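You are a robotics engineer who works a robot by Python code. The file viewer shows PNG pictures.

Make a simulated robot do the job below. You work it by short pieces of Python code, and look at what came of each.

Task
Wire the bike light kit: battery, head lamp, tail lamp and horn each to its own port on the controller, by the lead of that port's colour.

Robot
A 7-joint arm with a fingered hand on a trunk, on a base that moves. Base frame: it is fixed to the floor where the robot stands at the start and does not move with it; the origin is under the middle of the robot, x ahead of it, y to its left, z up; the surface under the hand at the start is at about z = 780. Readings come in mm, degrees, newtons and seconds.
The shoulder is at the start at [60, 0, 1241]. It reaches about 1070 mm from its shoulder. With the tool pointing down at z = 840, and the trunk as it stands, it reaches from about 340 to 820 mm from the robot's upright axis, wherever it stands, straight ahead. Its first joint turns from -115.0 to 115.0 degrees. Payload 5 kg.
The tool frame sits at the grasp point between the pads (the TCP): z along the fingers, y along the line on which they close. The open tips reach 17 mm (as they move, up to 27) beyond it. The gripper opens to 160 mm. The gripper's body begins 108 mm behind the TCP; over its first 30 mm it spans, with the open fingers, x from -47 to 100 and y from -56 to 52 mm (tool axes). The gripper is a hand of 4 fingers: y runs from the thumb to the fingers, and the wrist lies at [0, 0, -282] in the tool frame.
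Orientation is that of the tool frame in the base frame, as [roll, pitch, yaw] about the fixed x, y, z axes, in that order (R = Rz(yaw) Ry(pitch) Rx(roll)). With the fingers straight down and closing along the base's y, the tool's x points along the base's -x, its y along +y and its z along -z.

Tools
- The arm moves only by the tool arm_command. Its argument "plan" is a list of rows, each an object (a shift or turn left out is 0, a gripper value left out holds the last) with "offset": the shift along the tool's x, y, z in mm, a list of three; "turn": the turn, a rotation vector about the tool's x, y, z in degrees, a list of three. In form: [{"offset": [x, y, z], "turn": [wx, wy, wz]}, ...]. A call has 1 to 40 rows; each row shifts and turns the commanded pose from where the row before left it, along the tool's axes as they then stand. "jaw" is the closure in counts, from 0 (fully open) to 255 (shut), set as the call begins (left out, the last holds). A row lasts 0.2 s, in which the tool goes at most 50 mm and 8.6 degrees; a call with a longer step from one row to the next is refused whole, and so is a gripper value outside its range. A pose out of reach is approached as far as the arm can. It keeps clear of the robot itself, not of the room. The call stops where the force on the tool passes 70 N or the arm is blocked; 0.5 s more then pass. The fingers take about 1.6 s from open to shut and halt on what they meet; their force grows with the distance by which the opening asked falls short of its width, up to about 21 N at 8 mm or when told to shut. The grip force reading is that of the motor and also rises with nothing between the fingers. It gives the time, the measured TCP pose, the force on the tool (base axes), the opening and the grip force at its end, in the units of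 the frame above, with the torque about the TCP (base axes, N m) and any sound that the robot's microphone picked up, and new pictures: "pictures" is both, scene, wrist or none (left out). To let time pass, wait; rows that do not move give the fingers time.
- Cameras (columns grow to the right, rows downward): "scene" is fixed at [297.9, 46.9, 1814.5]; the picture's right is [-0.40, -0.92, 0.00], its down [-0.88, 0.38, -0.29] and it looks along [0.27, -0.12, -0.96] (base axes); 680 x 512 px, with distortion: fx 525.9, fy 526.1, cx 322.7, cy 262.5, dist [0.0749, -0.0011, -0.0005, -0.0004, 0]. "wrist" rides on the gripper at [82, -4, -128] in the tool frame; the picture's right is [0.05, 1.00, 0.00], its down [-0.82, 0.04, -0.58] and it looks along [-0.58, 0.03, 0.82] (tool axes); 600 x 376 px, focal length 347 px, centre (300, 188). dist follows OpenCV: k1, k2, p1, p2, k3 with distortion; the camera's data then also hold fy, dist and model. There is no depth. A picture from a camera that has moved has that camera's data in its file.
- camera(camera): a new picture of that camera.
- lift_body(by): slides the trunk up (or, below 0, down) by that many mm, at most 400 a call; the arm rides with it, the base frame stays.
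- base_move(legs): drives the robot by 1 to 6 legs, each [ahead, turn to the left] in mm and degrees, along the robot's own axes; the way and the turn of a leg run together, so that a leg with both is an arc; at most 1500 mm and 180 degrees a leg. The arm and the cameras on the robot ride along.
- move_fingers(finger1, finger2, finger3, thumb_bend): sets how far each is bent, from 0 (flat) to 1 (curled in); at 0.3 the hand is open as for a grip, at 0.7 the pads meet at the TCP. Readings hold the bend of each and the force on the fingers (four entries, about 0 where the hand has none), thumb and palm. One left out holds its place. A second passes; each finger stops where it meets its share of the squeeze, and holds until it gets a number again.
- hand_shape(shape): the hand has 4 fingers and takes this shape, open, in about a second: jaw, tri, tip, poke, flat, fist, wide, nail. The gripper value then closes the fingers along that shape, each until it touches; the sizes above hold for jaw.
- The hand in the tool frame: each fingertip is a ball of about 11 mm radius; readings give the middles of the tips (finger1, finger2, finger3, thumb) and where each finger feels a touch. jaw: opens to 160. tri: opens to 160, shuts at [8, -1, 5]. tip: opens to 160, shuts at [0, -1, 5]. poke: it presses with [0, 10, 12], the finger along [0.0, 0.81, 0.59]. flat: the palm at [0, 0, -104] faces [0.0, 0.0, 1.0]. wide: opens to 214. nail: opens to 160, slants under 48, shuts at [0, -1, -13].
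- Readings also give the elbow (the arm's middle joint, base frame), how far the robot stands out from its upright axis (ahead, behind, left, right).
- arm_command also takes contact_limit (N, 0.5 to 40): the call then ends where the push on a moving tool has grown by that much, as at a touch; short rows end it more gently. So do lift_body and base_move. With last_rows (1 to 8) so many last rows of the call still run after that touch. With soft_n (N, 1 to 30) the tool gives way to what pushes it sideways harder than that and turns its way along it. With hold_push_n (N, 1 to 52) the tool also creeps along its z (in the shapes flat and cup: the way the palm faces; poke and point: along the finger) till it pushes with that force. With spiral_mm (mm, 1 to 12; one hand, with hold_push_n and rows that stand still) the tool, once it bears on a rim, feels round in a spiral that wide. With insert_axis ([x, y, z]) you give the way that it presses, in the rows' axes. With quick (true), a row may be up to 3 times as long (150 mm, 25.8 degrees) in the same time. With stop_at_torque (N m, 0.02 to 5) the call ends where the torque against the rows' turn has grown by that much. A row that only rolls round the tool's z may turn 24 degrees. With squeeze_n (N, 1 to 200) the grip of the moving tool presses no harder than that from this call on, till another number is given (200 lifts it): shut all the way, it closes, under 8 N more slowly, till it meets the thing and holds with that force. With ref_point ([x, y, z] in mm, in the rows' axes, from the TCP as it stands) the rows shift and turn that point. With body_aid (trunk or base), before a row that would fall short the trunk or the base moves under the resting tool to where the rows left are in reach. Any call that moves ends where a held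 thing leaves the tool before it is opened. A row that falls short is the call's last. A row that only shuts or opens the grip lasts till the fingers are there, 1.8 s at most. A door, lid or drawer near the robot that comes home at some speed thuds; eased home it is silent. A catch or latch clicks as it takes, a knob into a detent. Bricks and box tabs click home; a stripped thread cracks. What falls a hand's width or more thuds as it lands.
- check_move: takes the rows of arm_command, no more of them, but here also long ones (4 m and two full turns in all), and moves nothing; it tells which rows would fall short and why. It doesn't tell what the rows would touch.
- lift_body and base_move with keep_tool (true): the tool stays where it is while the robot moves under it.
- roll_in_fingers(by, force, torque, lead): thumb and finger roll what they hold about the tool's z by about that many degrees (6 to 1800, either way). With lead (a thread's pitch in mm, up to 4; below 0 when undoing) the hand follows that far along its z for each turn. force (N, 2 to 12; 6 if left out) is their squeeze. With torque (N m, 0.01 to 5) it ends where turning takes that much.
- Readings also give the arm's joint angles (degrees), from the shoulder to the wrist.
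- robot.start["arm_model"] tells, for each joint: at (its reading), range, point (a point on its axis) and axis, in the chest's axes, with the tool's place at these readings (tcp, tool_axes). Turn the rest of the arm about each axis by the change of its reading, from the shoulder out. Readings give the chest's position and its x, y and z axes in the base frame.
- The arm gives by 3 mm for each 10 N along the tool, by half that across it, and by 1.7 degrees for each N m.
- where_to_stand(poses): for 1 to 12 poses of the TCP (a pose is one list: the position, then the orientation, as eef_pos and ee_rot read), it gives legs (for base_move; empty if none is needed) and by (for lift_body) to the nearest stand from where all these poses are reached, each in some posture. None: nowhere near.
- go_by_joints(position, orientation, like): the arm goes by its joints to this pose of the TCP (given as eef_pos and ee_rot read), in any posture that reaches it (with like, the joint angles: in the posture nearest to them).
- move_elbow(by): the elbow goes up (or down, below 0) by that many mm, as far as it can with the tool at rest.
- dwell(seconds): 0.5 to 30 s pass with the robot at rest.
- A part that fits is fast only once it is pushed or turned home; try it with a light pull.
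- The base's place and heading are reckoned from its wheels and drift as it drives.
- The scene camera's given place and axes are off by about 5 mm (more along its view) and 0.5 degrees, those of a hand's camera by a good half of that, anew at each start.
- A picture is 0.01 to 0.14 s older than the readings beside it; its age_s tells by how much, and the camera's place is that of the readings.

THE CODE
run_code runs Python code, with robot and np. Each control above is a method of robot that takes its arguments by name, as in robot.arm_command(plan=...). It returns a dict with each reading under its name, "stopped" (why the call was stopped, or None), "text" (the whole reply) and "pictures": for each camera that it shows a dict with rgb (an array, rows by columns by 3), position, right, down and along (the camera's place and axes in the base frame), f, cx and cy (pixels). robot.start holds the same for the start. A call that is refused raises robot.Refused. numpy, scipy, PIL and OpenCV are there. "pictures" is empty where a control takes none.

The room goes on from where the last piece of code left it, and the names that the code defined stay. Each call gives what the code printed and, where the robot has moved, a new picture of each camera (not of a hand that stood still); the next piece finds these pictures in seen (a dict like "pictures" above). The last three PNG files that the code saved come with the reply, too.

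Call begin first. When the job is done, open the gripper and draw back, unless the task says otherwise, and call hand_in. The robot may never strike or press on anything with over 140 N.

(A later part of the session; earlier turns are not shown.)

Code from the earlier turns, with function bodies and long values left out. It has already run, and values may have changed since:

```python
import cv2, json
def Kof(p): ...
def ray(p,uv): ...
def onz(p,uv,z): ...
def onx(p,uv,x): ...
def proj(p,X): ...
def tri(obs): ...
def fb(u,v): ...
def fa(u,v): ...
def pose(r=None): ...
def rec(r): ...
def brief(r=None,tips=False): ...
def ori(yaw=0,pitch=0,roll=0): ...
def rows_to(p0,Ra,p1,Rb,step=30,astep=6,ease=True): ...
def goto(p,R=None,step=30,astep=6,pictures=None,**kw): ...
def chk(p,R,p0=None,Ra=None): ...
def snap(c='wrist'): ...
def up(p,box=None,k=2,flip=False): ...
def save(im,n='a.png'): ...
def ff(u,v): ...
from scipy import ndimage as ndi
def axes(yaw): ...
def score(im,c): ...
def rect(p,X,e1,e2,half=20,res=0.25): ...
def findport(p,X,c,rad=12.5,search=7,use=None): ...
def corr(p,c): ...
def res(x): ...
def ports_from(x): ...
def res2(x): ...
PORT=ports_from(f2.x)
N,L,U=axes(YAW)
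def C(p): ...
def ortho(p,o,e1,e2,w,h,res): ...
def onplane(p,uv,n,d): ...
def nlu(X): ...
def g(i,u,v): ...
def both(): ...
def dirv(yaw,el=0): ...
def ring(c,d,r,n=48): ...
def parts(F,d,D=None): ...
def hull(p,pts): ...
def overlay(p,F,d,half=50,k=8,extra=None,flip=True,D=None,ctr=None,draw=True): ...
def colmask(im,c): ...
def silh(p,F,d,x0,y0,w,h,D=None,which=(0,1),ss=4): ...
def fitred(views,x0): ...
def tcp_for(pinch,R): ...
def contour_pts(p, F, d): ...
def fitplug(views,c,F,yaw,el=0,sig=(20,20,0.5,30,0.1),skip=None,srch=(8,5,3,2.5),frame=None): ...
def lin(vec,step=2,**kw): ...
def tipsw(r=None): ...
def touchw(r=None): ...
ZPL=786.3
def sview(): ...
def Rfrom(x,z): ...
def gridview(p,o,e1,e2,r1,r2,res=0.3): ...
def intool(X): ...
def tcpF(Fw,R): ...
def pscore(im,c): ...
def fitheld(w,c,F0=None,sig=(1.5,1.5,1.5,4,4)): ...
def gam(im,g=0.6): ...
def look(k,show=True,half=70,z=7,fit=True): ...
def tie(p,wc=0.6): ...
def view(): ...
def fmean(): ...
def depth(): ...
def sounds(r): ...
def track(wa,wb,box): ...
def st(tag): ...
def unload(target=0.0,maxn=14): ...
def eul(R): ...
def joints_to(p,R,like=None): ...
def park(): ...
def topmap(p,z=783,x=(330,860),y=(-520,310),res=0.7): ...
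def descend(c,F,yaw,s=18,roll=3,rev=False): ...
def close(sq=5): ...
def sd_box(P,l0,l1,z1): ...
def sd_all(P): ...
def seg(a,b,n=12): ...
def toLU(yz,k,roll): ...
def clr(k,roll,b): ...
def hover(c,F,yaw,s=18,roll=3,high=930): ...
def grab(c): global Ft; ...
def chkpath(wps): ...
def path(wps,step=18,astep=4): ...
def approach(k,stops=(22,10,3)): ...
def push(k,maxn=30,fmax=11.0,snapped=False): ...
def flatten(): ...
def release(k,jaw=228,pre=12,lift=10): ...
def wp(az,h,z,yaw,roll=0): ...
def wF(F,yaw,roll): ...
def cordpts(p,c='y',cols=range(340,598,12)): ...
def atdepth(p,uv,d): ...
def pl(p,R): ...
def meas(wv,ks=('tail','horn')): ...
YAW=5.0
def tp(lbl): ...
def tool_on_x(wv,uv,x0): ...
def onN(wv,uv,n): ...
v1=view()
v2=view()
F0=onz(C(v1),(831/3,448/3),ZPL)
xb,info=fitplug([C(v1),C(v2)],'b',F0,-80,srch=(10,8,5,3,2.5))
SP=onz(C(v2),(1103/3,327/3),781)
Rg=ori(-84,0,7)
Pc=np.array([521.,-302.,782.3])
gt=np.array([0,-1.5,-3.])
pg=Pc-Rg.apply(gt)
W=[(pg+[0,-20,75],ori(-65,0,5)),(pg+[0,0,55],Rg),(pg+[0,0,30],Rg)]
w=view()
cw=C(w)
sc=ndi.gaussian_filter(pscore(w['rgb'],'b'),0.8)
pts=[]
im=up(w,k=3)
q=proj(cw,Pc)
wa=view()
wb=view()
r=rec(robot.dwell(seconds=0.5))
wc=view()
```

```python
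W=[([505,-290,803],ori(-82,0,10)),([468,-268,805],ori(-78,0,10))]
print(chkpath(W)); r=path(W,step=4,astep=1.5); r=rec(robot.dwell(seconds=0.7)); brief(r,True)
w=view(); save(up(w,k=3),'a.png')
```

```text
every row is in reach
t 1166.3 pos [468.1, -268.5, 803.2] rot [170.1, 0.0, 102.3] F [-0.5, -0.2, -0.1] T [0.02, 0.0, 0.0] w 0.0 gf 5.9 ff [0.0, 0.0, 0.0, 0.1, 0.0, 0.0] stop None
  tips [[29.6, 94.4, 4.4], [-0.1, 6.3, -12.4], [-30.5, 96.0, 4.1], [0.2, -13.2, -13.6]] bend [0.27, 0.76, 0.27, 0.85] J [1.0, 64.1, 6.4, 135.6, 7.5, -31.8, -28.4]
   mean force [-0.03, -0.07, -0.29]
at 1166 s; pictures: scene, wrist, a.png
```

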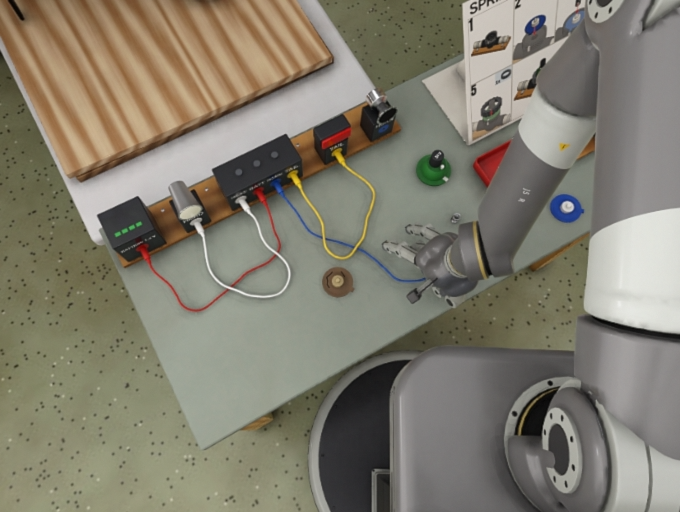

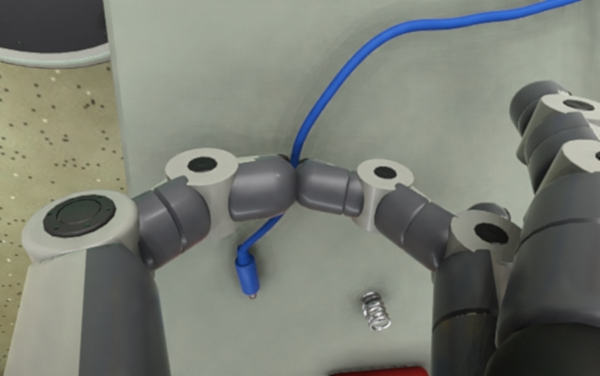

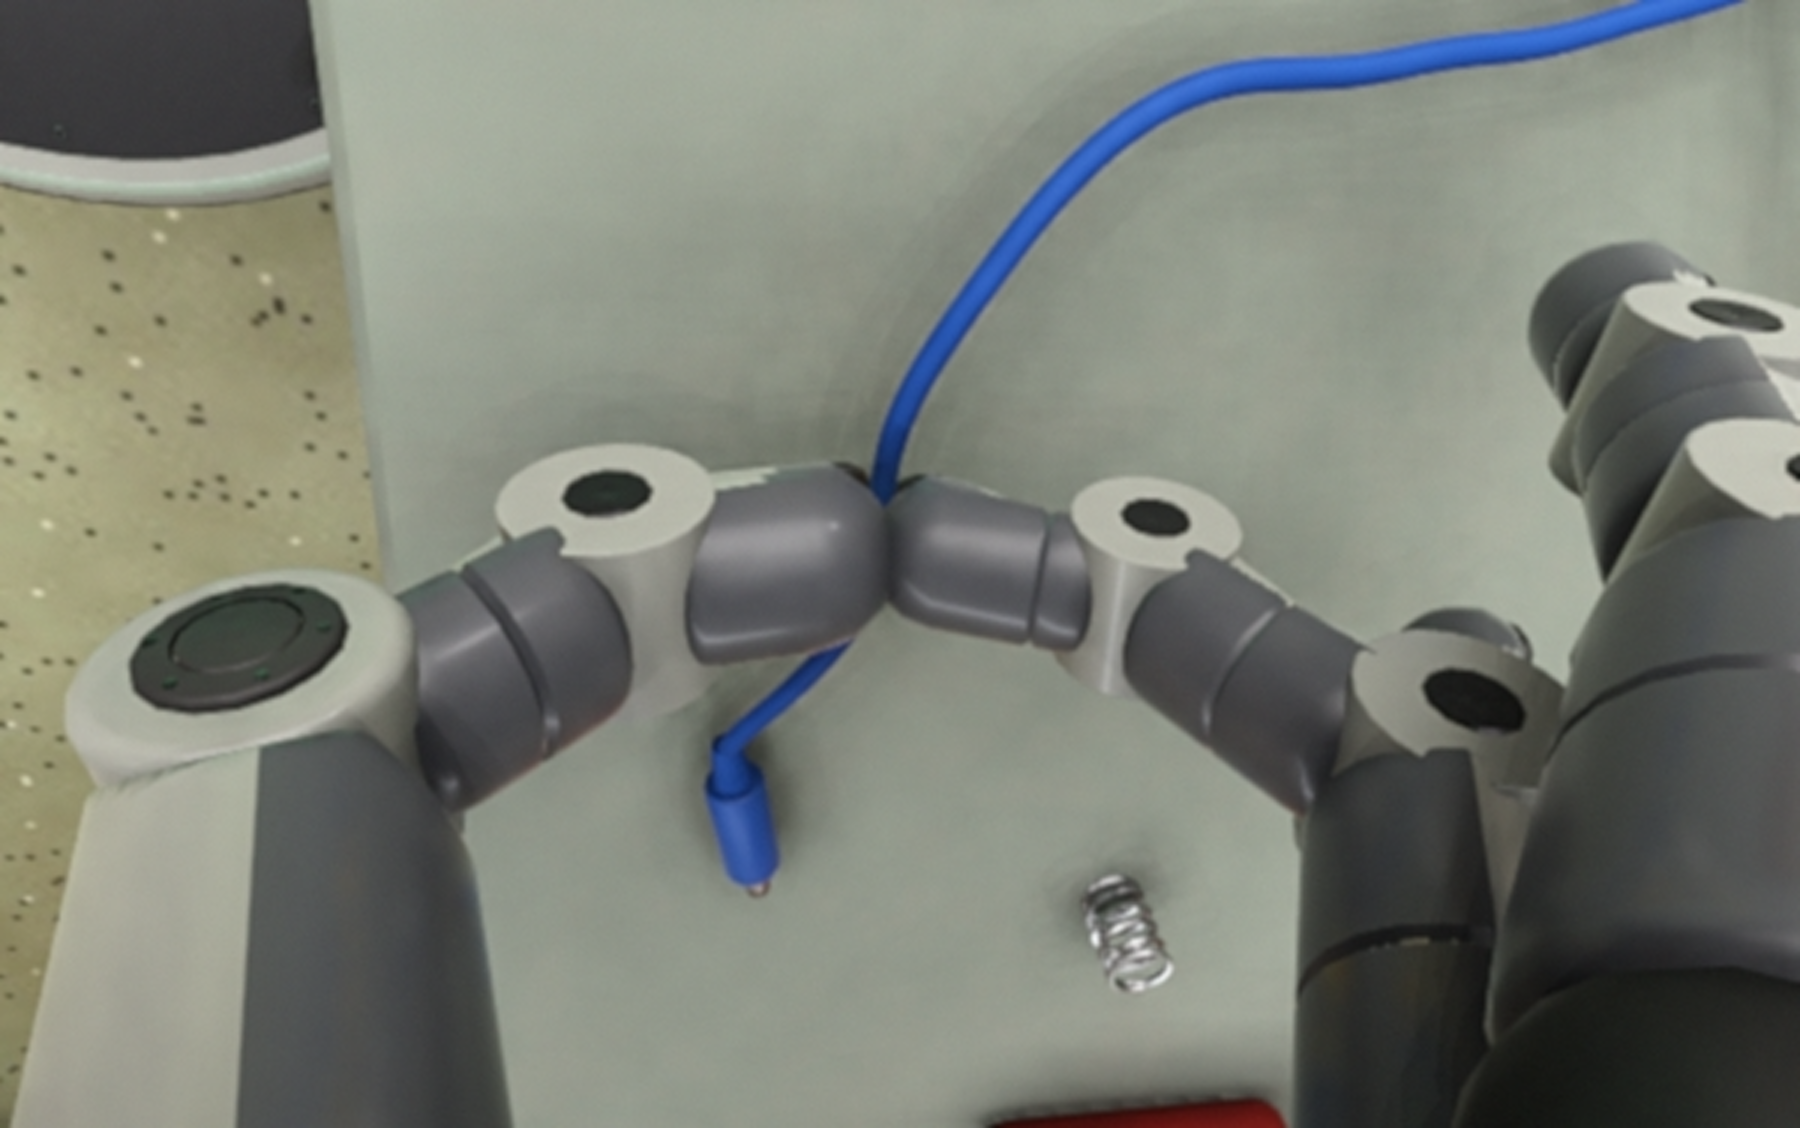

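```python
F0=onz(C(w),(754/3,868/3),ZPL); xb,info=fitplug([C(w)],'b',F0,-68,srch=(6,5,3,2.5)); print(F0,xb,info)
W=[([472,-240,800],ori(-85,0,9)),([472,-238,788],ori(-88,0,9))]
print(chkpath(W)); r=path(W,step=3,astep=1.5); r=rec(robot.dwell(seconds=0.5)); brief(r,True); wa=view()
r=rec(robot.arm_command(plan=[{}]*4,jaw=236)); r=rec(robot.arm_command(plan=[{}]*4,jaw=212)); r=rec(robot.dwell(seconds=0.7))
r=lin([10,-20,60],6); r=rec(robot.dwell(seconds=0.7))
w=view(); save(up(w,k=3),'a.png')
```

```text
[ 467.09 -370.27  786.3 ] [ 466.2  -368.71  786.28  -71.85   -0.  ] {'n': 94, 'med': 0.19, 'grow': -0.79}
every row is in reach
t 1170.6 pos [473.8, -238.4, 789.3] rot [170.8, -0.1, 91.8] F [-0.4, 0.2, 0.1] T [0.01, 0.01, -0.03] w 0.0 gf 5.3 ff [0.0, 0.0, 0.0, 0.0, 0.0, 0.0] stop None
  tips [[29.6, 94.4, 4.4], [-0.1, 6.3, -12.4], [-30.5, 96.0, 4.1], [0.2, -13.2, -13.6]] bend [0.27, 0.76, 0.27, 0.85] J [-3.6, 67.1, 9.0, 134.3, 18.6, -34.9, -21.1]
   mean force [0.04, -0.38, 0.04]
at 1178 s; pictures: scene, wrist, a.png
```

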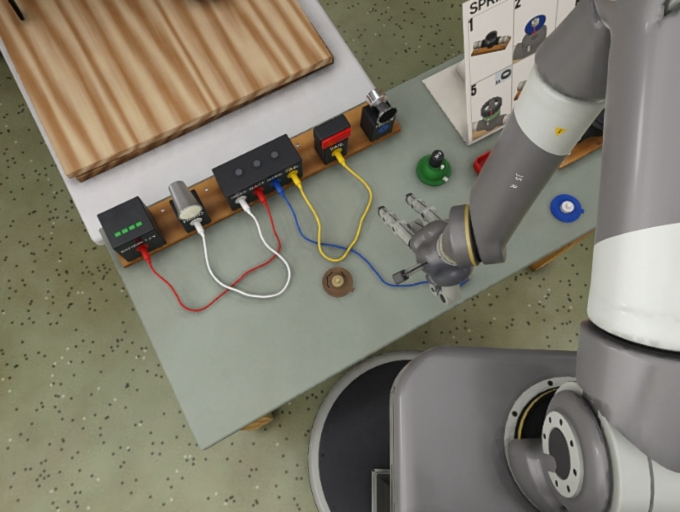

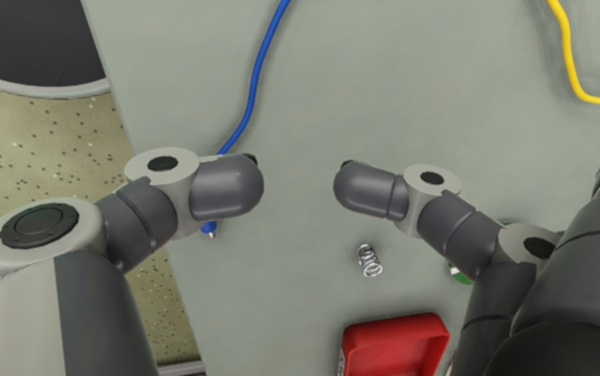

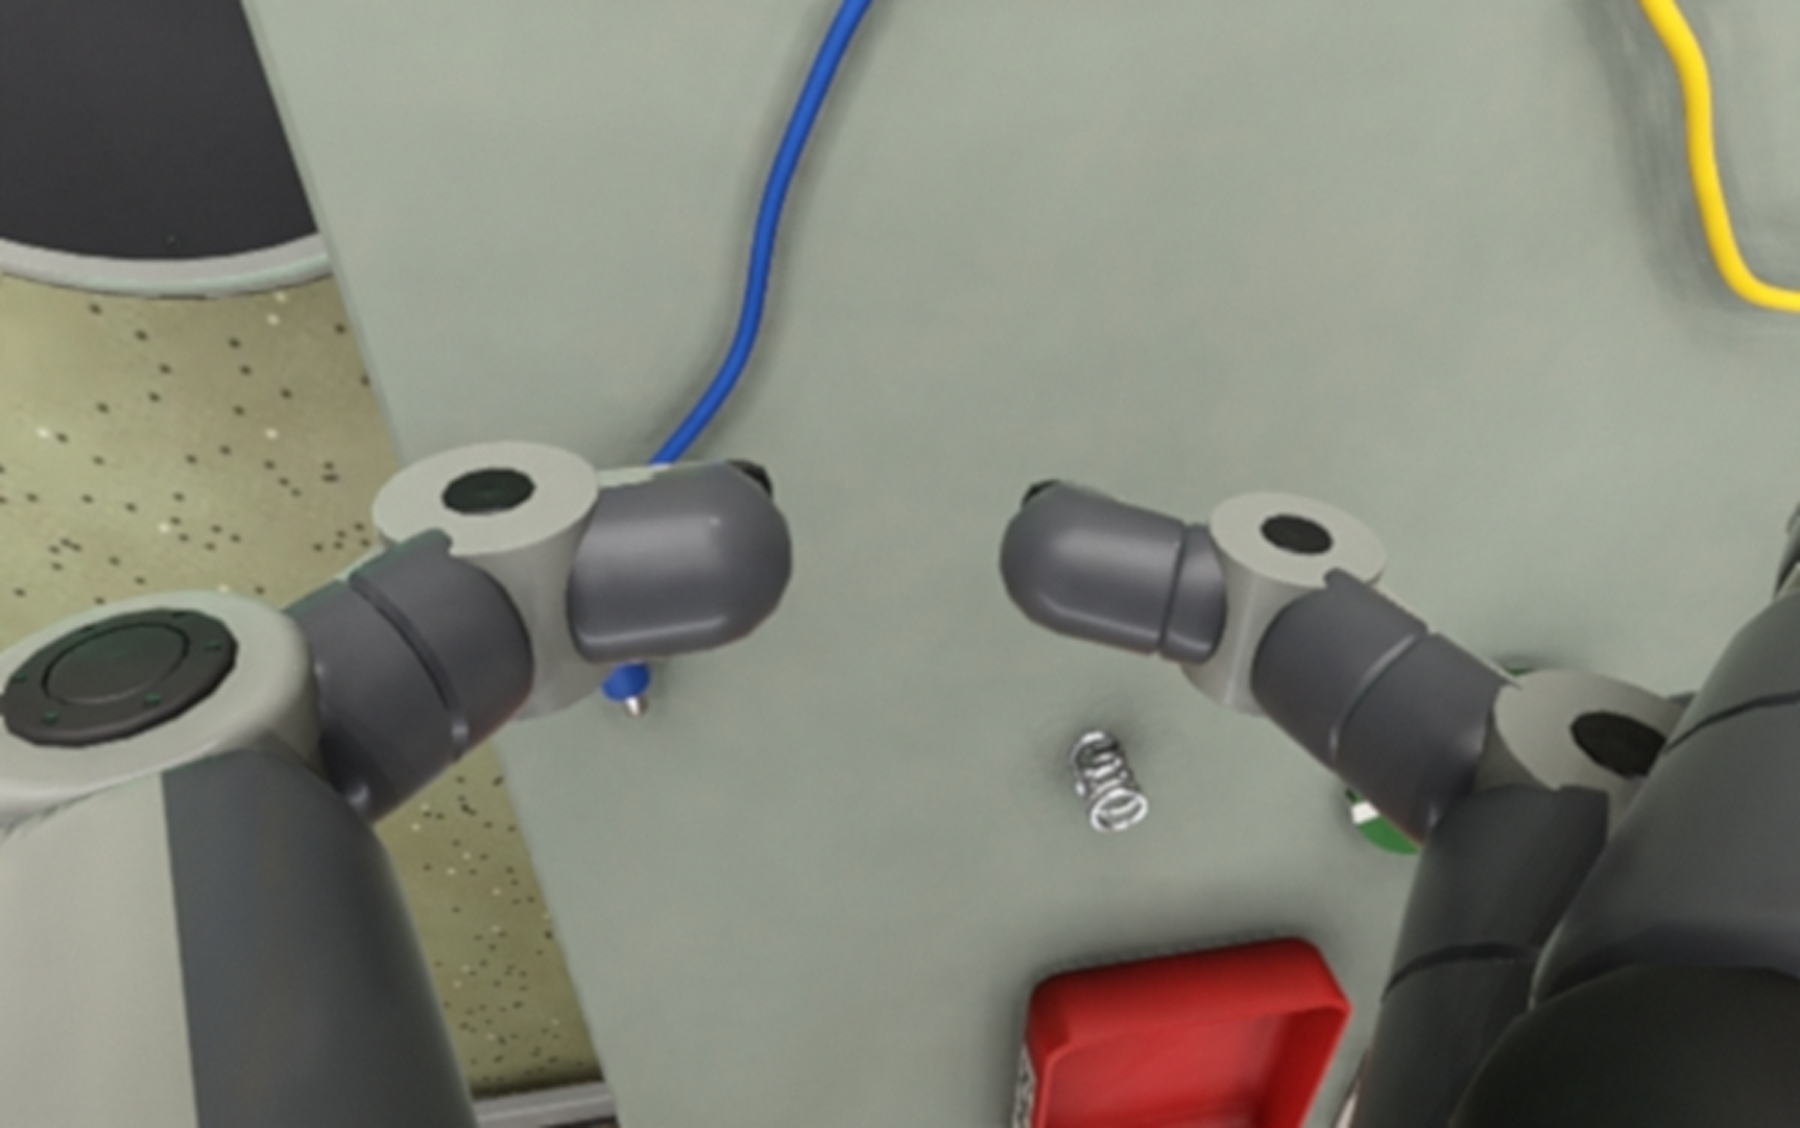

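```python
F0=onz(C(w),(626/3,685/3),ZPL); print(F0)
W=[([F0[0]+8,F0[1]+10,850],ori(-85,0,3))]
print(chkpath(W)); r=path(W,step=8,astep=3); r=rec(robot.dwell(seconds=0.5)); brief(r,True)
w=view(); x,info=fitplug([C(w)],'b',F0,-85,srch=(10,8,5,3,2.5)); print(x,info)
save(overlay(C(w),x[:3],dirv(x[3],x[4]),55,8),'a.png')
d=dirv(x[3]); f=np.array([-d[1],d[0],0]); pin=x[:3]-19*d; print('spring axial, lateral',(SP-pin)@d,(SP-pin)@f)
```

```text
[ 434.26 -346.3   786.3 ]
every row is in reach
t 1181.1 pos [443.6, -339.1, 849.5] rot [177.0, 0.2, 94.8] F [0.2, 1.3, 0.0] T [0.01, 0.0, 0.01] w 26.7 gf 0.0 ff [0.0, 0.1, 0.1, 0.0, 0.0, 0.0] stop None
  tips [[29.5, 125.1, -15.1], [0.0, 23.4, -12.2], [-29.9, 124.9, -14.9], [-0.3, -26.9, -14.2]] bend [0.02, 0.69, 0.01, 0.53] J [5.5, 54.0, 2.0, 136.5, 4.0, -15.0, -31.8]
   mean force [0.24, -0.03, -0.43]
[ 434.46 -344.47  786.3   -78.56   -0.  ] {'n': 116, 'med': 0.07, 'grow': -0.56}
spring axial, lateral 81.69546057169946 115.52919467575985
at 1181 s; pictures: scene, wrist, a.png
```

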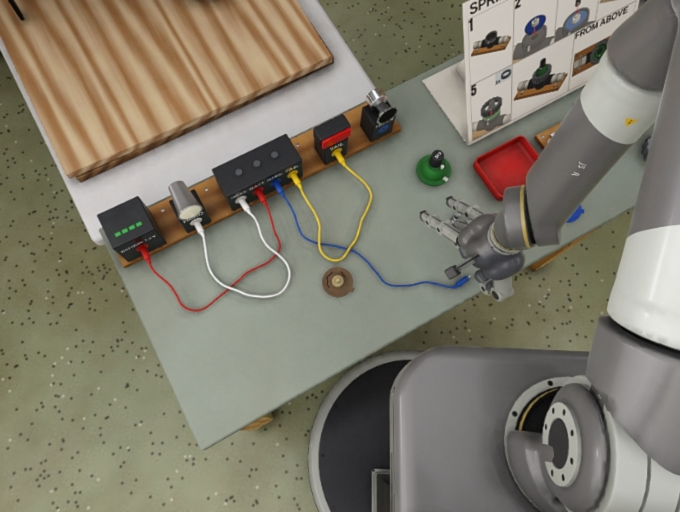

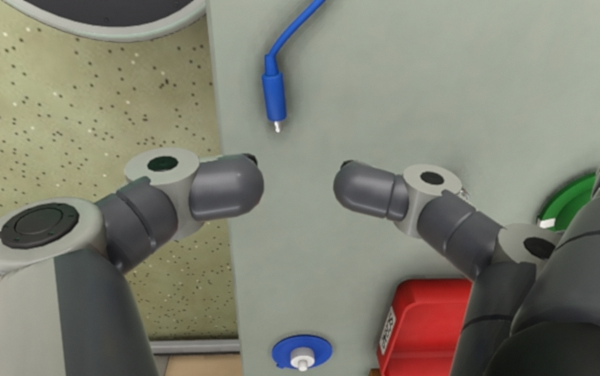

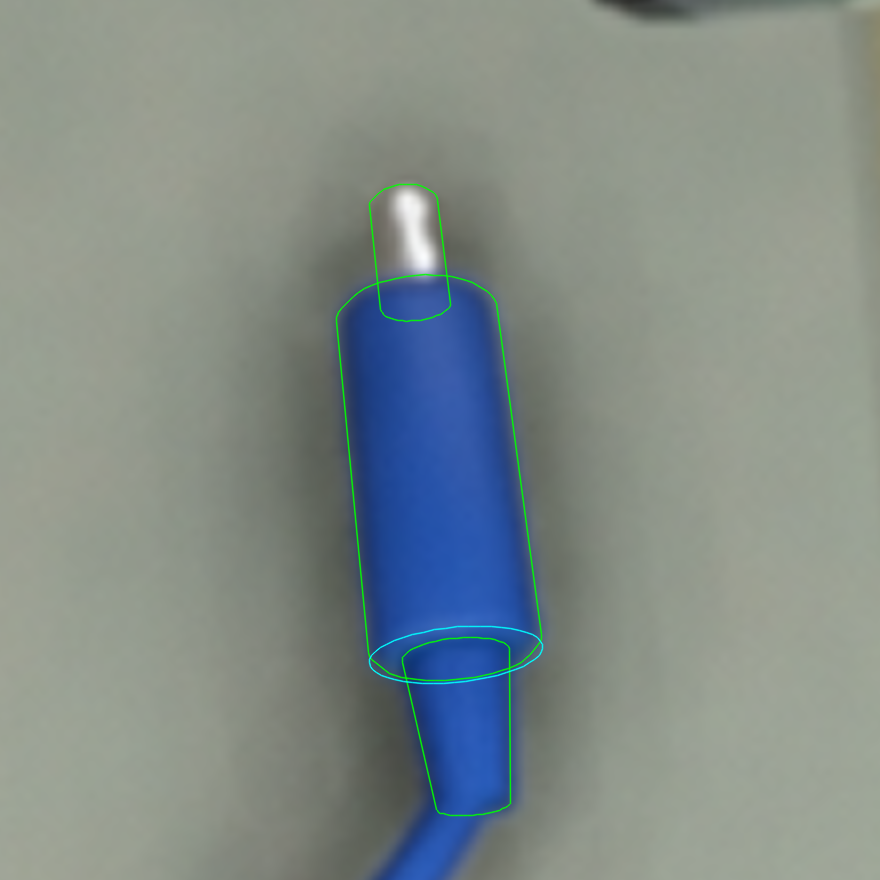

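```python
Rg=ori(x[3],0,3); print(chkpath([(tcp_for([pin[0],pin[1],825],Rg),Rg),(tcp_for([pin[0],pin[1],793],Rg),Rg)]))
r=rec(robot.arm_command(plan=[{}]*3,jaw=217))
r=goto(tcp_for([pin[0]+3,pin[1],830],Rg),Rg,step=8,astep=2); brief(r,True)
w,x=descend('b',x[:3].copy(),x[3],s=19)
save(overlay(C(w),x[:3],dirv(x[3],x[4]),55,8),'a.png')
```

```text
every row is in reach
t 1183.6 pos [435.7, -323.9, 818.9] rot [177.3, 0.1, 101.7] F [0.7, 0.2, -0.5] T [0.0, 0.0, 0.0] w 23.2 gf 0.1 ff [0.0, 0.0, 0.1, 0.0, 0.1, 0.0] stop None
  tips [[29.9, 125.8, -15.1], [0.7, 21.9, -12.5], [-30.8, 123.8, -14.2], [-0.2, -25.1, -14.0]] bend [0.01, 0.7, 0.01, 0.54] J [3.4, 59.8, 1.3, 135.0, 2.6, -19.6, -33.4]
   joints allow a turn about the tool's z of [290.0, -260.0]
fit [ 435.23 -343.45  786.31  -78.15    0.  ] {'n': 138, 'med': 0.27, 'grow': -0.72} corr [-0.81  1.4   0.  ]
t 1188.2 pos [432.8, -324.3, 779.0] rot [177.2, 0.1, 101.7] F [-1.1, -0.4, 0.9] T [-0.03, 0.04, 0.01] w 23.2 gf 0.0 ff [0.0, 0.0, 0.0, 0.1, 1.5, 0.0] stop stopped in row 11: the force on the tool changed by as much as was asked; the commanded pose now lies on the row's line, as far along as the tool got
   touch [None, None, None, [-0.3, -25.4, -1.4]]
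   joints allow a turn about the tool's z of [290.0, -250.0]
   stopped in row 11 the force on the tool changed by as much as was asked; the commanded pose now lies on the row's line, as far along as the tool got
[None, None, None, array([ 408. , -329.8,  779.2])]
[ 435.65 -344.64  786.34  -78.28    0.  ] {'n': 141, 'med': 0.28, 'grow': -0.61} F tool [-19.93  -1.68  -5.87]
at 1188 s; pictures: scene, wrist, a.png
```

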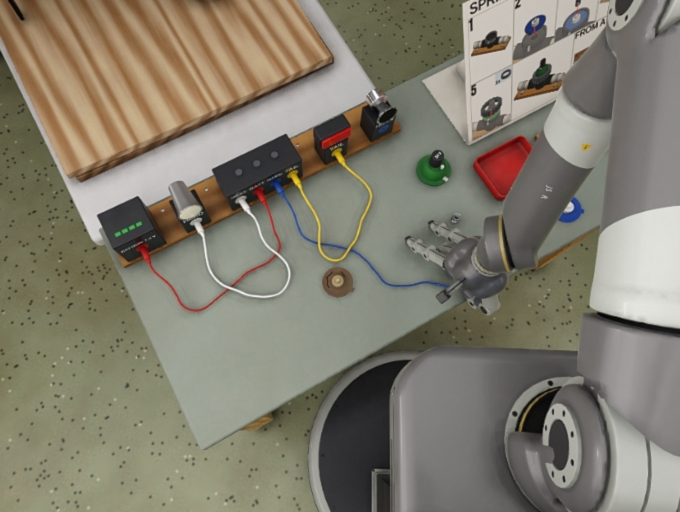

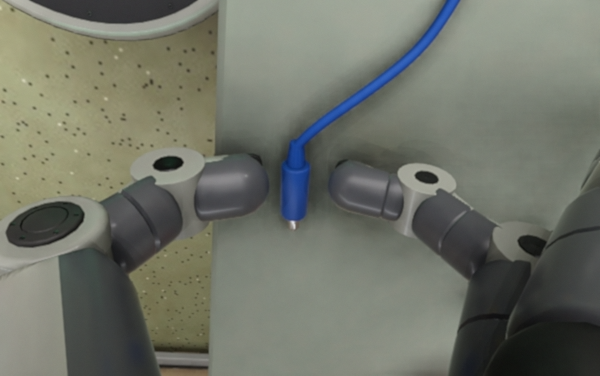

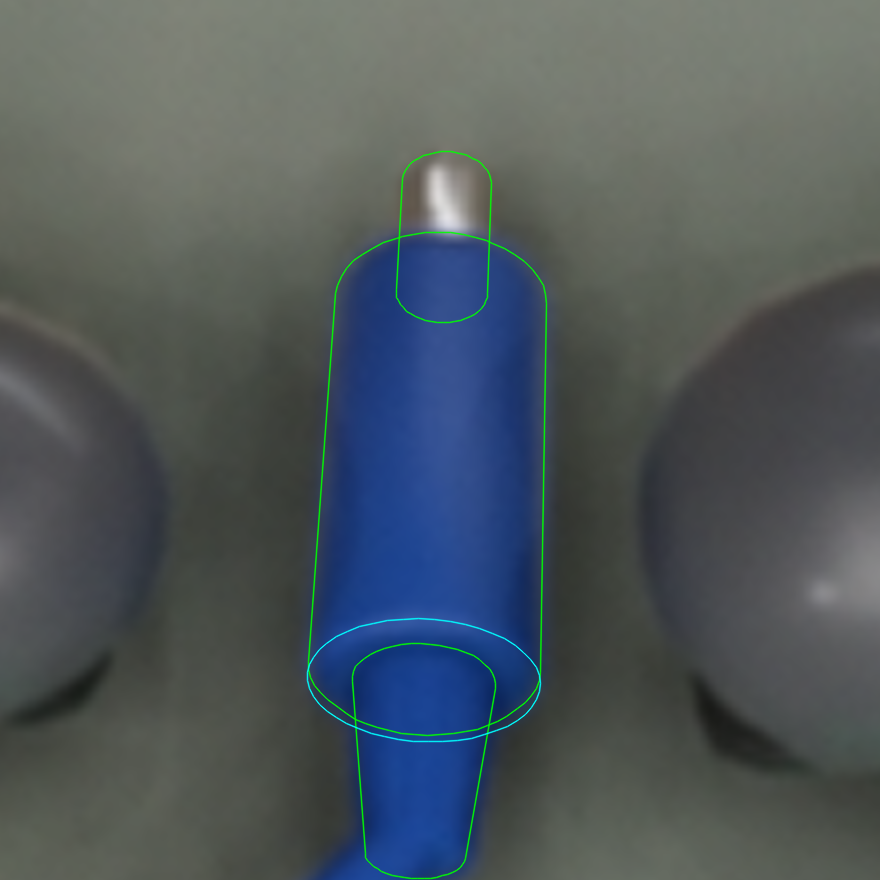

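```python
wg=grab('b')
```

```text
t 1191.8 pos [432.9, -324.4, 779.3] rot [176.5, 0.1, 101.8] F [-0.9, 0.1, 3.9] T [0.04, -0.12, 0.02] w 5.4 gf 5.1 ff [0.5, 3.7, 1.1, 0.0, 5.4, 0.0] stop None
   mean force [-0.4, 0.2, 4.22]
   touch [[29.8, 111.4, 6.6], [0.2, 3.1, -8.9], [-29.5, 109.8, 6.4], [-0.5, -8.7, -7.5]]
   joints allow a turn about the tool's z of [290.0, -250.0]
t 1193.3 pos [433.6, -324.5, 799.6] rot [176.9, 0.1, 101.6] F [0.4, -0.4, 0.1] T [0.02, 0.01, 0.06] w 4.0 gf 5.3 ff [0.0, 3.9, 0.0, 0.0, 3.7, 0.1] stop None
   touch [None, [-1.4, 3.4, -3.9], None, [-1.2, -8.3, -6.2]]
   joints allow a turn about the tool's z of [290.0, -260.0]
t 1195.9 pos [433.3, -324.5, 799.5] rot [176.9, 0.1, 101.6] F [-0.8, 0.1, -0.4] T [0.01, 0.02, -0.01] w 3.0 gf 12.3 ff [0.0, 10.5, 0.0, 0.0, 10.7, 0.0] stop None
   mean force [-0.15, -0.03, -0.17]
   touch [None, [-0.7, 2.9, -3.5], None, [-1.3, -7.6, -3.9]]
t 1198.6 pos [433.3, -324.5, 799.5] rot [176.9, 0.1, 101.6] F [0.8, 0.8, 0.2] T [0.03, -0.01, -0.02] w 2.0 gf 20.2 ff [0.0, 15.8, 0.1, 0.0, 16.2, 0.0] stop None
  tips [[30.0, 93.6, 4.4], [-0.6, 11.6, -11.2], [-29.8, 95.2, 4.4], [-0.6, -16.0, -13.6]] bend [0.27, 0.74, 0.27, 0.86] J [4.8, 63.3, 2.1, 133.5, 5.0, -22.1, -35.6]
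   mean force [-0.18, -0.05, -0.06]
   touch [None, [-0.5, 3.2, -2.0], None, [-0.8, -8.3, -3.0]]
t 1202.6 pos [433.3, -324.5, 799.5] rot [176.9, 0.1, 101.6] F [-0.4, -0.3, 0.0] T [-0.02, 0.0, -0.02] w 130.1 gf 15.6 ff [0.0, 15.9, 0.0, 0.1, 16.3, 0.1] stop None
  tips [[29.2, 125.4, -15.1], [-0.6, 11.6, -11.2], [-30.1, 125.2, -14.9], [-0.6, -16.0, -13.6]] bend [0.0, 0.74, 0.02, 0.86] J [4.8, 63.3, 2.1, 133.5, 5.0, -22.1, -35.6]
   mean force [0.03, -0.22, -0.03]
   touch [None, [-1.5, 3.0, -1.8], None, [-1.1, -7.9, -3.5]]
held [-18.61  -2.6   -4.21] [-57.28  -0.98   0.95] {'n': 57, 'med': 0.23, 'grow': -0.56}
at 1203 s; pictures: scene, wrist, a.png
```

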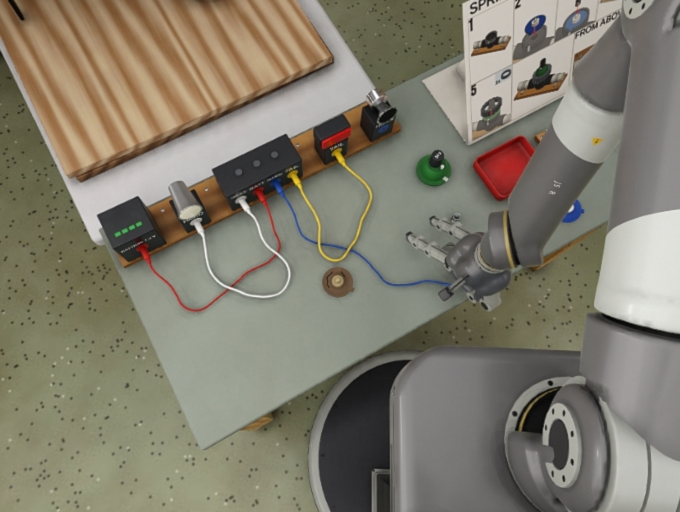

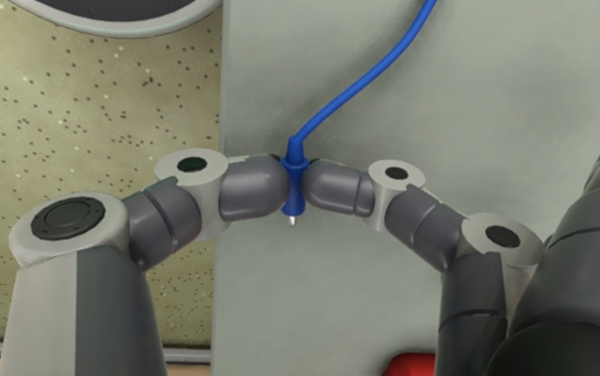

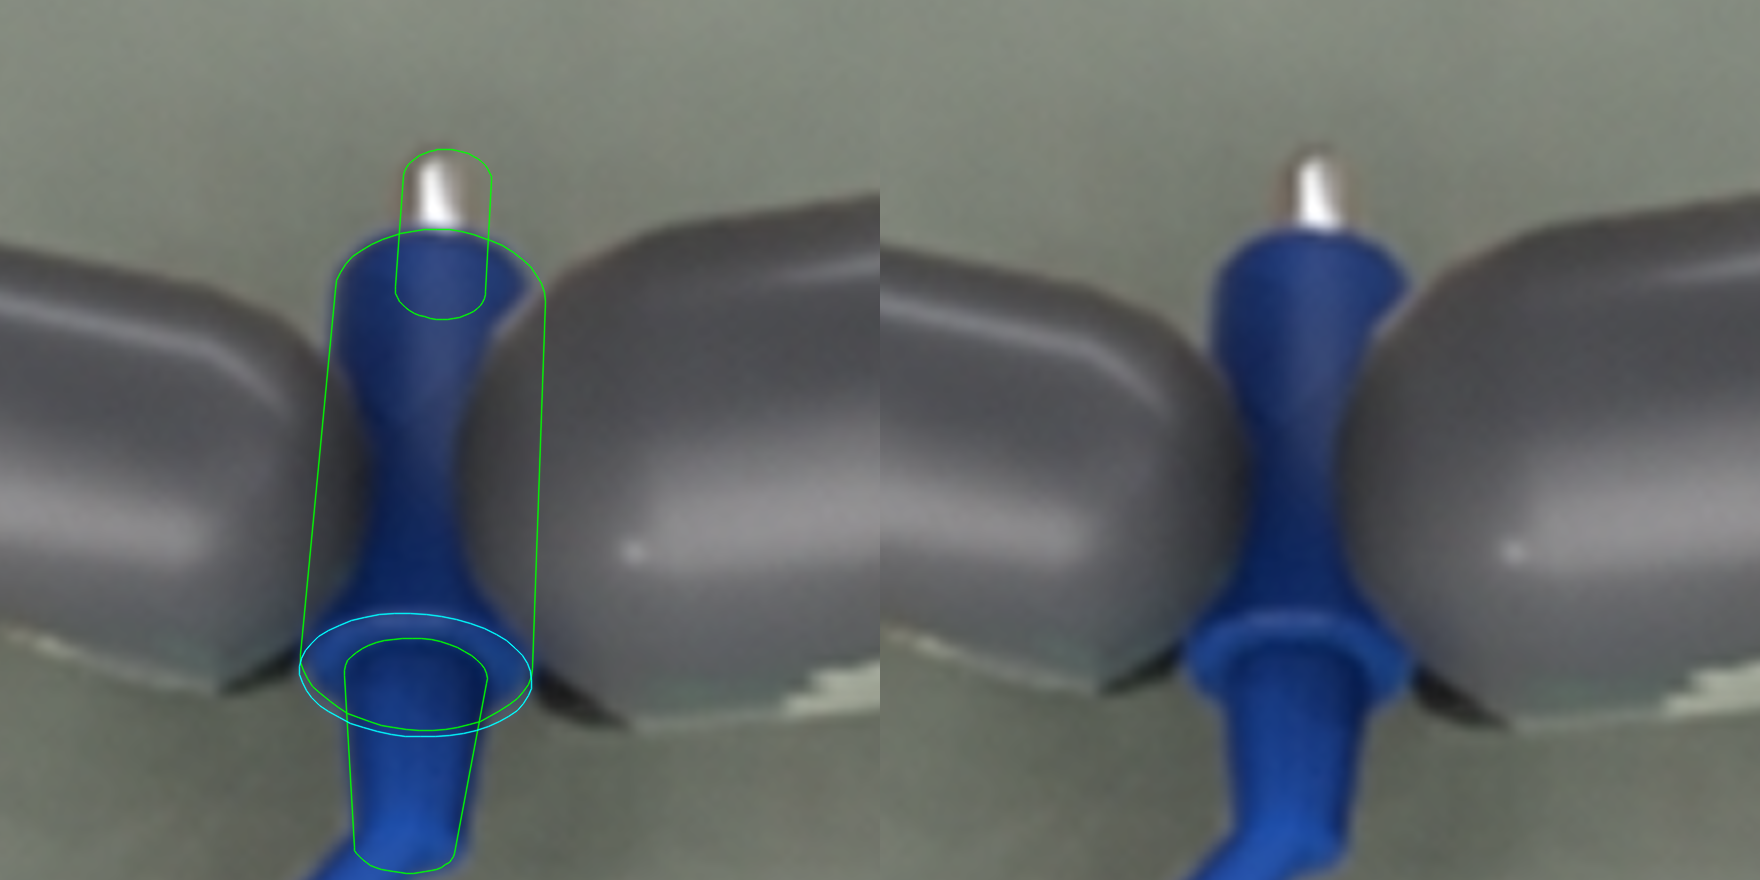

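```python
W=[wF([450,-338,830],-76,4),wF([520,-325,862],-58,5),wF([600,-315,885],-30,8),wF([660,-310,892],-8,10)]
W2=[wF([742,-318,885],YAW,13),wF(PORT['horn']-N*44,YAW,13),wF(PORT['horn']+N*5,YAW,13)]
print(chkpath(W+W2))
r=path(W,step=10,astep=3); brief(r,True)
r=rec(robot.move_fingers(finger3=0.51))
for i in range(8):
    r=rec(robot.dwell(seconds=1)); print(r['bend'],r['fingertips'][2],r['finger forces'])
    if r['bend'][2]>0.495 and i>3: break
```

```text
every row is in reach
t 1209.5 pos [641.5, -303.3, 888.0] rot [169.8, -0.3, 171.8] F [-0.8, 0.2, 0.8] T [-0.01, 0.01, 0.01] w 130.0 gf 16.6 ff [0.0, 16.5, 0.0, 0.1, 17.0, 0.1] stop None
  tips [[29.2, 125.4, -15.1], [-0.6, 11.6, -11.2], [-30.1, 125.2, -14.9], [-0.6, -16.0, -13.6]] bend [0.0, 0.74, 0.02, 0.86] J [14.0, 57.7, 24.7, 107.5, -36.2, 27.0, -86.7]
   touch [None, [-0.8, 4.2, -2.9], None, [-0.5, -7.1, -4.0]]
   joints allow a turn about the tool's z of [350.0, -100.0]
[0.0, 0.74, 0.31, 0.86] [-30.4, 89.7, 6.3] [0.0, 16.6, 0.0, 0.0, 17.0, 0.0]
[0.0, 0.74, 0.31, 0.86] [-30.4, 89.7, 6.3] [0.1, 16.6, 0.1, 0.0, 17.0, 0.0]
[0.0, 0.74, 0.31, 0.86] [-30.4, 89.7, 6.3] [0.0, 16.5, 0.1, 0.1, 16.9, 0.0]
[0.0, 0.74, 0.31, 0.86] [-30.4, 89.7, 6.3] [0.0, 16.5, 0.0, 0.1, 17.0, 0.1]
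[0.0, 0.74, 0.31, 0.86] [-30.4, 89.7, 6.3] [0.0, 16.5, 0.0, 0.0, 17.0, 0.0]
[0.0, 0.74, 0.31, 0.86] [-30.4, 89.7, 6.3] [0.0, 16.5, 0.1, 0.1, 17.0, 0.1]
[0.0, 0.74, 0.31, 0.86] [-30.4, 89.7, 6.3] [0.0, 16.5, 0.0, 0.0, 17.0, 0.0]
[0.0, 0.74, 0.31, 0.86] [-30.4, 89.7, 6.3] [0.0, 16.5, 0.0, 0.0, 17.0, 0.0]
at 1219 s; pictures: scene, wrist
```

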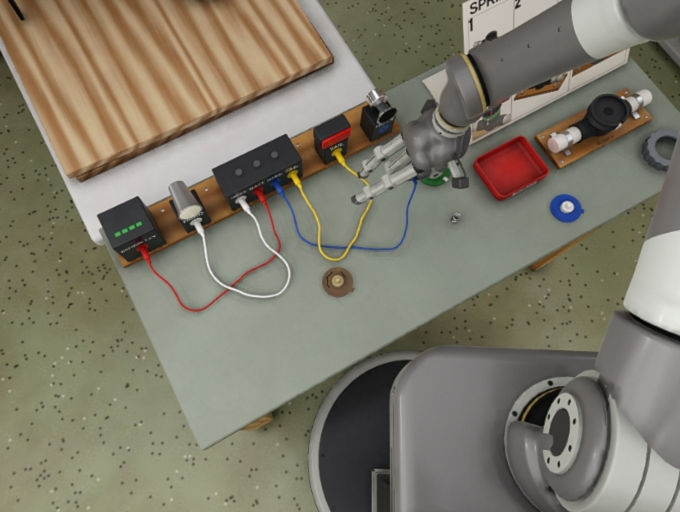

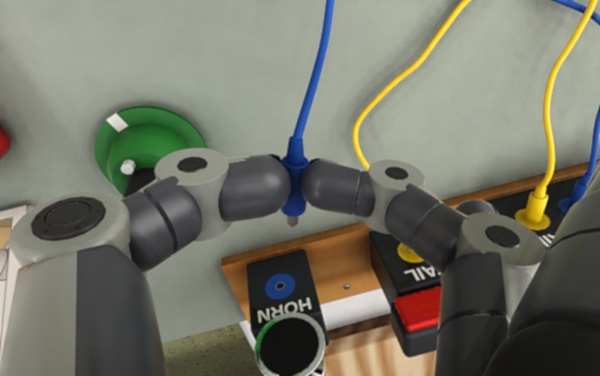

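```python
for i in range(4):
    r=rec(robot.move_fingers(finger3=0.51)); print('call',r['bend'],r['fingertips'][2],r['finger forces'])
    r=rec(robot.dwell(seconds=2)); print(r['bend'],r['fingertips'][2],r['finger forces'])
    if r['bend'][2]>0.49: break
print(r['text'])
```

```text
call [0.0, 0.74, 0.38, 0.86] [-29.8, 73.8, 10.6] [0.1, 16.4, 0.1, 0.0, 17.1, 0.0]
[0.0, 0.74, 0.39, 0.86] [-30.6, 71.9, 10.7] [0.0, 16.4, 0.1, 0.1, 16.9, 0.1]
call [0.0, 0.74, 0.43, 0.86] [-30.3, 63.9, 10.2] [0.0, 16.5, 0.0, 0.1, 17.0, 0.0]
[0.0, 0.74, 0.44, 0.86] [-30.0, 61.5, 9.9] [0.0, 16.4, 0.0, 0.1, 17.0, 0.1]
call [0.0, 0.74, 0.48, 0.86] [-29.8, 54.4, 8.0] [0.0, 16.4, 0.0, 0.1, 17.0, 0.0]
[0.0, 0.74, 0.48, 0.86] [-29.8, 54.4, 8.0] [0.0, 16.6, 0.0, 0.1, 16.9, 0.0]
call [0.0, 0.74, 0.51, 0.86] [-30.1, 47.4, 5.8] [0.0, 16.5, 0.0, 0.0, 17.0, 0.0]
[0.0, 0.74, 0.51, 0.86] [-30.1, 47.4, 5.8] [0.1, 16.5, 0.1, 0.0, 17.0, 0.0]
t: 1230.2
eef_pos: [641.6, -303.3, 887.8]
ee_rot: [169.9, -0.3, 171.8]
wrist_force: [-0.5, -0.4, -0.6]
mean force: [0.11, 0.12, -0.17]
torque: [0.0, 0.05, -0.01]
grip_width: 131.2
grip_force: 16.5
shape: fingers
bend: [0.0, 0.74, 0.51, 0.86]
finger forces: [0.1, 16.5, 0.1, 0.0, 17.0, 0.0]
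fingertips: [[30.2, 126.2, -17.2], [-0.6, 11.6, -11.2], [-30.1, 47.4, 5.8], [-0.6, -16.0, -13.6]]
touch: [-, [-1.3, 4.1, -2.8], -, [-1.1, -7.0, -3.8]]
joint angles: [14.0, 57.7, 24.7, 107.5, -36.2, 26.9, -86.6]
elbow: [437.9, -398.1, 1505.2]
trunk travel left (down, up): [-939.0, 51.0]
robot x, y, heading: [110.8, -163.9, -26.3]
stands out: [616.0, 302.0, 345.0, 345.0]
chest position: [109.7, -163.2, 1330.2]
chest axes: [[0.8979, -0.4401, -0.0001], [0.4401, 0.8979, -0.0001], [0.0001, 0.0, 1.0]]
at 1230 s; pictures: scene, wrist
```

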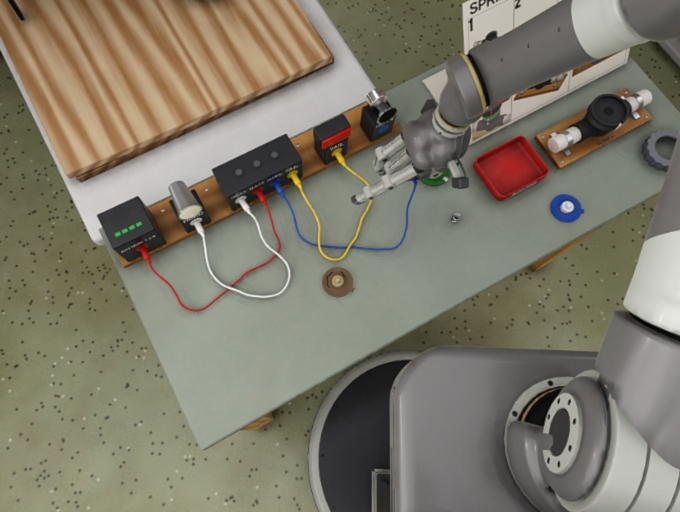

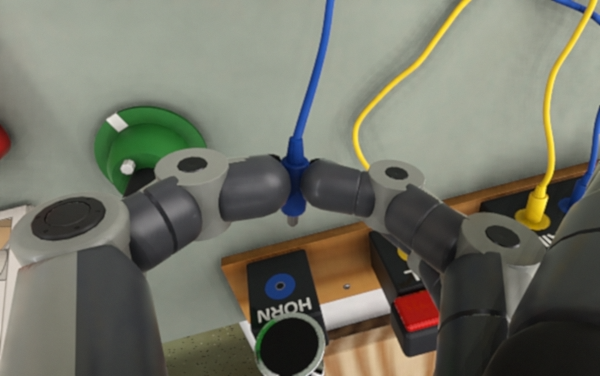

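```python
r=path([wF([742,-322,885],YAW,12)],step=8,astep=2); brief(r,True)
r=goto(*wF(PORT['horn']-N*44,YAW,12),step=4,contact_limit=2.5); r=rec(robot.dwell(seconds=0.5)); brief(r,True)
w,e=look('horn'); print([np.round(nlu(t)-nlu(PORT['horn']),1) for t in tipsw()])
```

```text
t 1233.1 pos [723.7, -321.2, 884.2] rot [168.1, 0.3, -175.2] F [-0.3, 0.5, -0.6] T [0.01, 0.01, -0.01] w 131.2 gf 16.9 ff [0.0, 16.7, 0.1, 0.0, 17.1, 0.0] stop None
  tips [[30.2, 126.2, -17.2], [-0.6, 11.6, -11.2], [-30.1, 47.4, 5.8], [-0.6, -16.0, -13.6]] bend [0.0, 0.74, 0.51, 0.86] J [14.0, 67.3, 30.4, 87.3, -40.7, 44.9, -108.0]
   touch [None, [-1.1, 3.5, -3.3], None, [-0.8, -6.5, -4.1]]
   joints allow a turn about the tool's z of [360.0, -70.0]
t 1237.3 pos [730.8, -327.2, 823.9] rot [168.0, 0.3, -174.7] F [-0.1, -1.3, 0.1] T [0.02, 0.0, -0.01] w 131.2 gf 16.8 ff [0.0, 16.7, 0.1, 0.0, 17.2, 0.0] stop None
  tips [[30.2, 126.2, -17.2], [-0.6, 11.6, -11.2], [-30.1, 47.4, 5.8], [-0.6, -16.0, -13.6]] bend [0.0, 0.74, 0.51, 0.86] J [12.7, 75.0, 29.0, 81.0, -41.5, 43.2, -109.4]
   mean force [-0.1, -0.17, -0.18]
   touch [None, [-0.8, 3.9, -2.7], None, [-0.9, -7.7, -2.8]]
held [-18.99  -2.3   -4.17] [-1.   -0.01  0.02] {'n': 57, 'med': 0.21, 'grow': -0.74}
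port rad 12.68 inl 1.0 port-nominal [ 0.   -0.5   0.13] port - pin tip (N,L,U) [34.18 -1.02  0.78]
[array([-92. , 123.2,  37.6]), array([-60.9,  12.4,   8.1]), array([-31.4,  51. ,  -1. ]), array([-60.9, -15.1,   4.7])]
at 1237 s; pictures: scene, wrist, a.png
```

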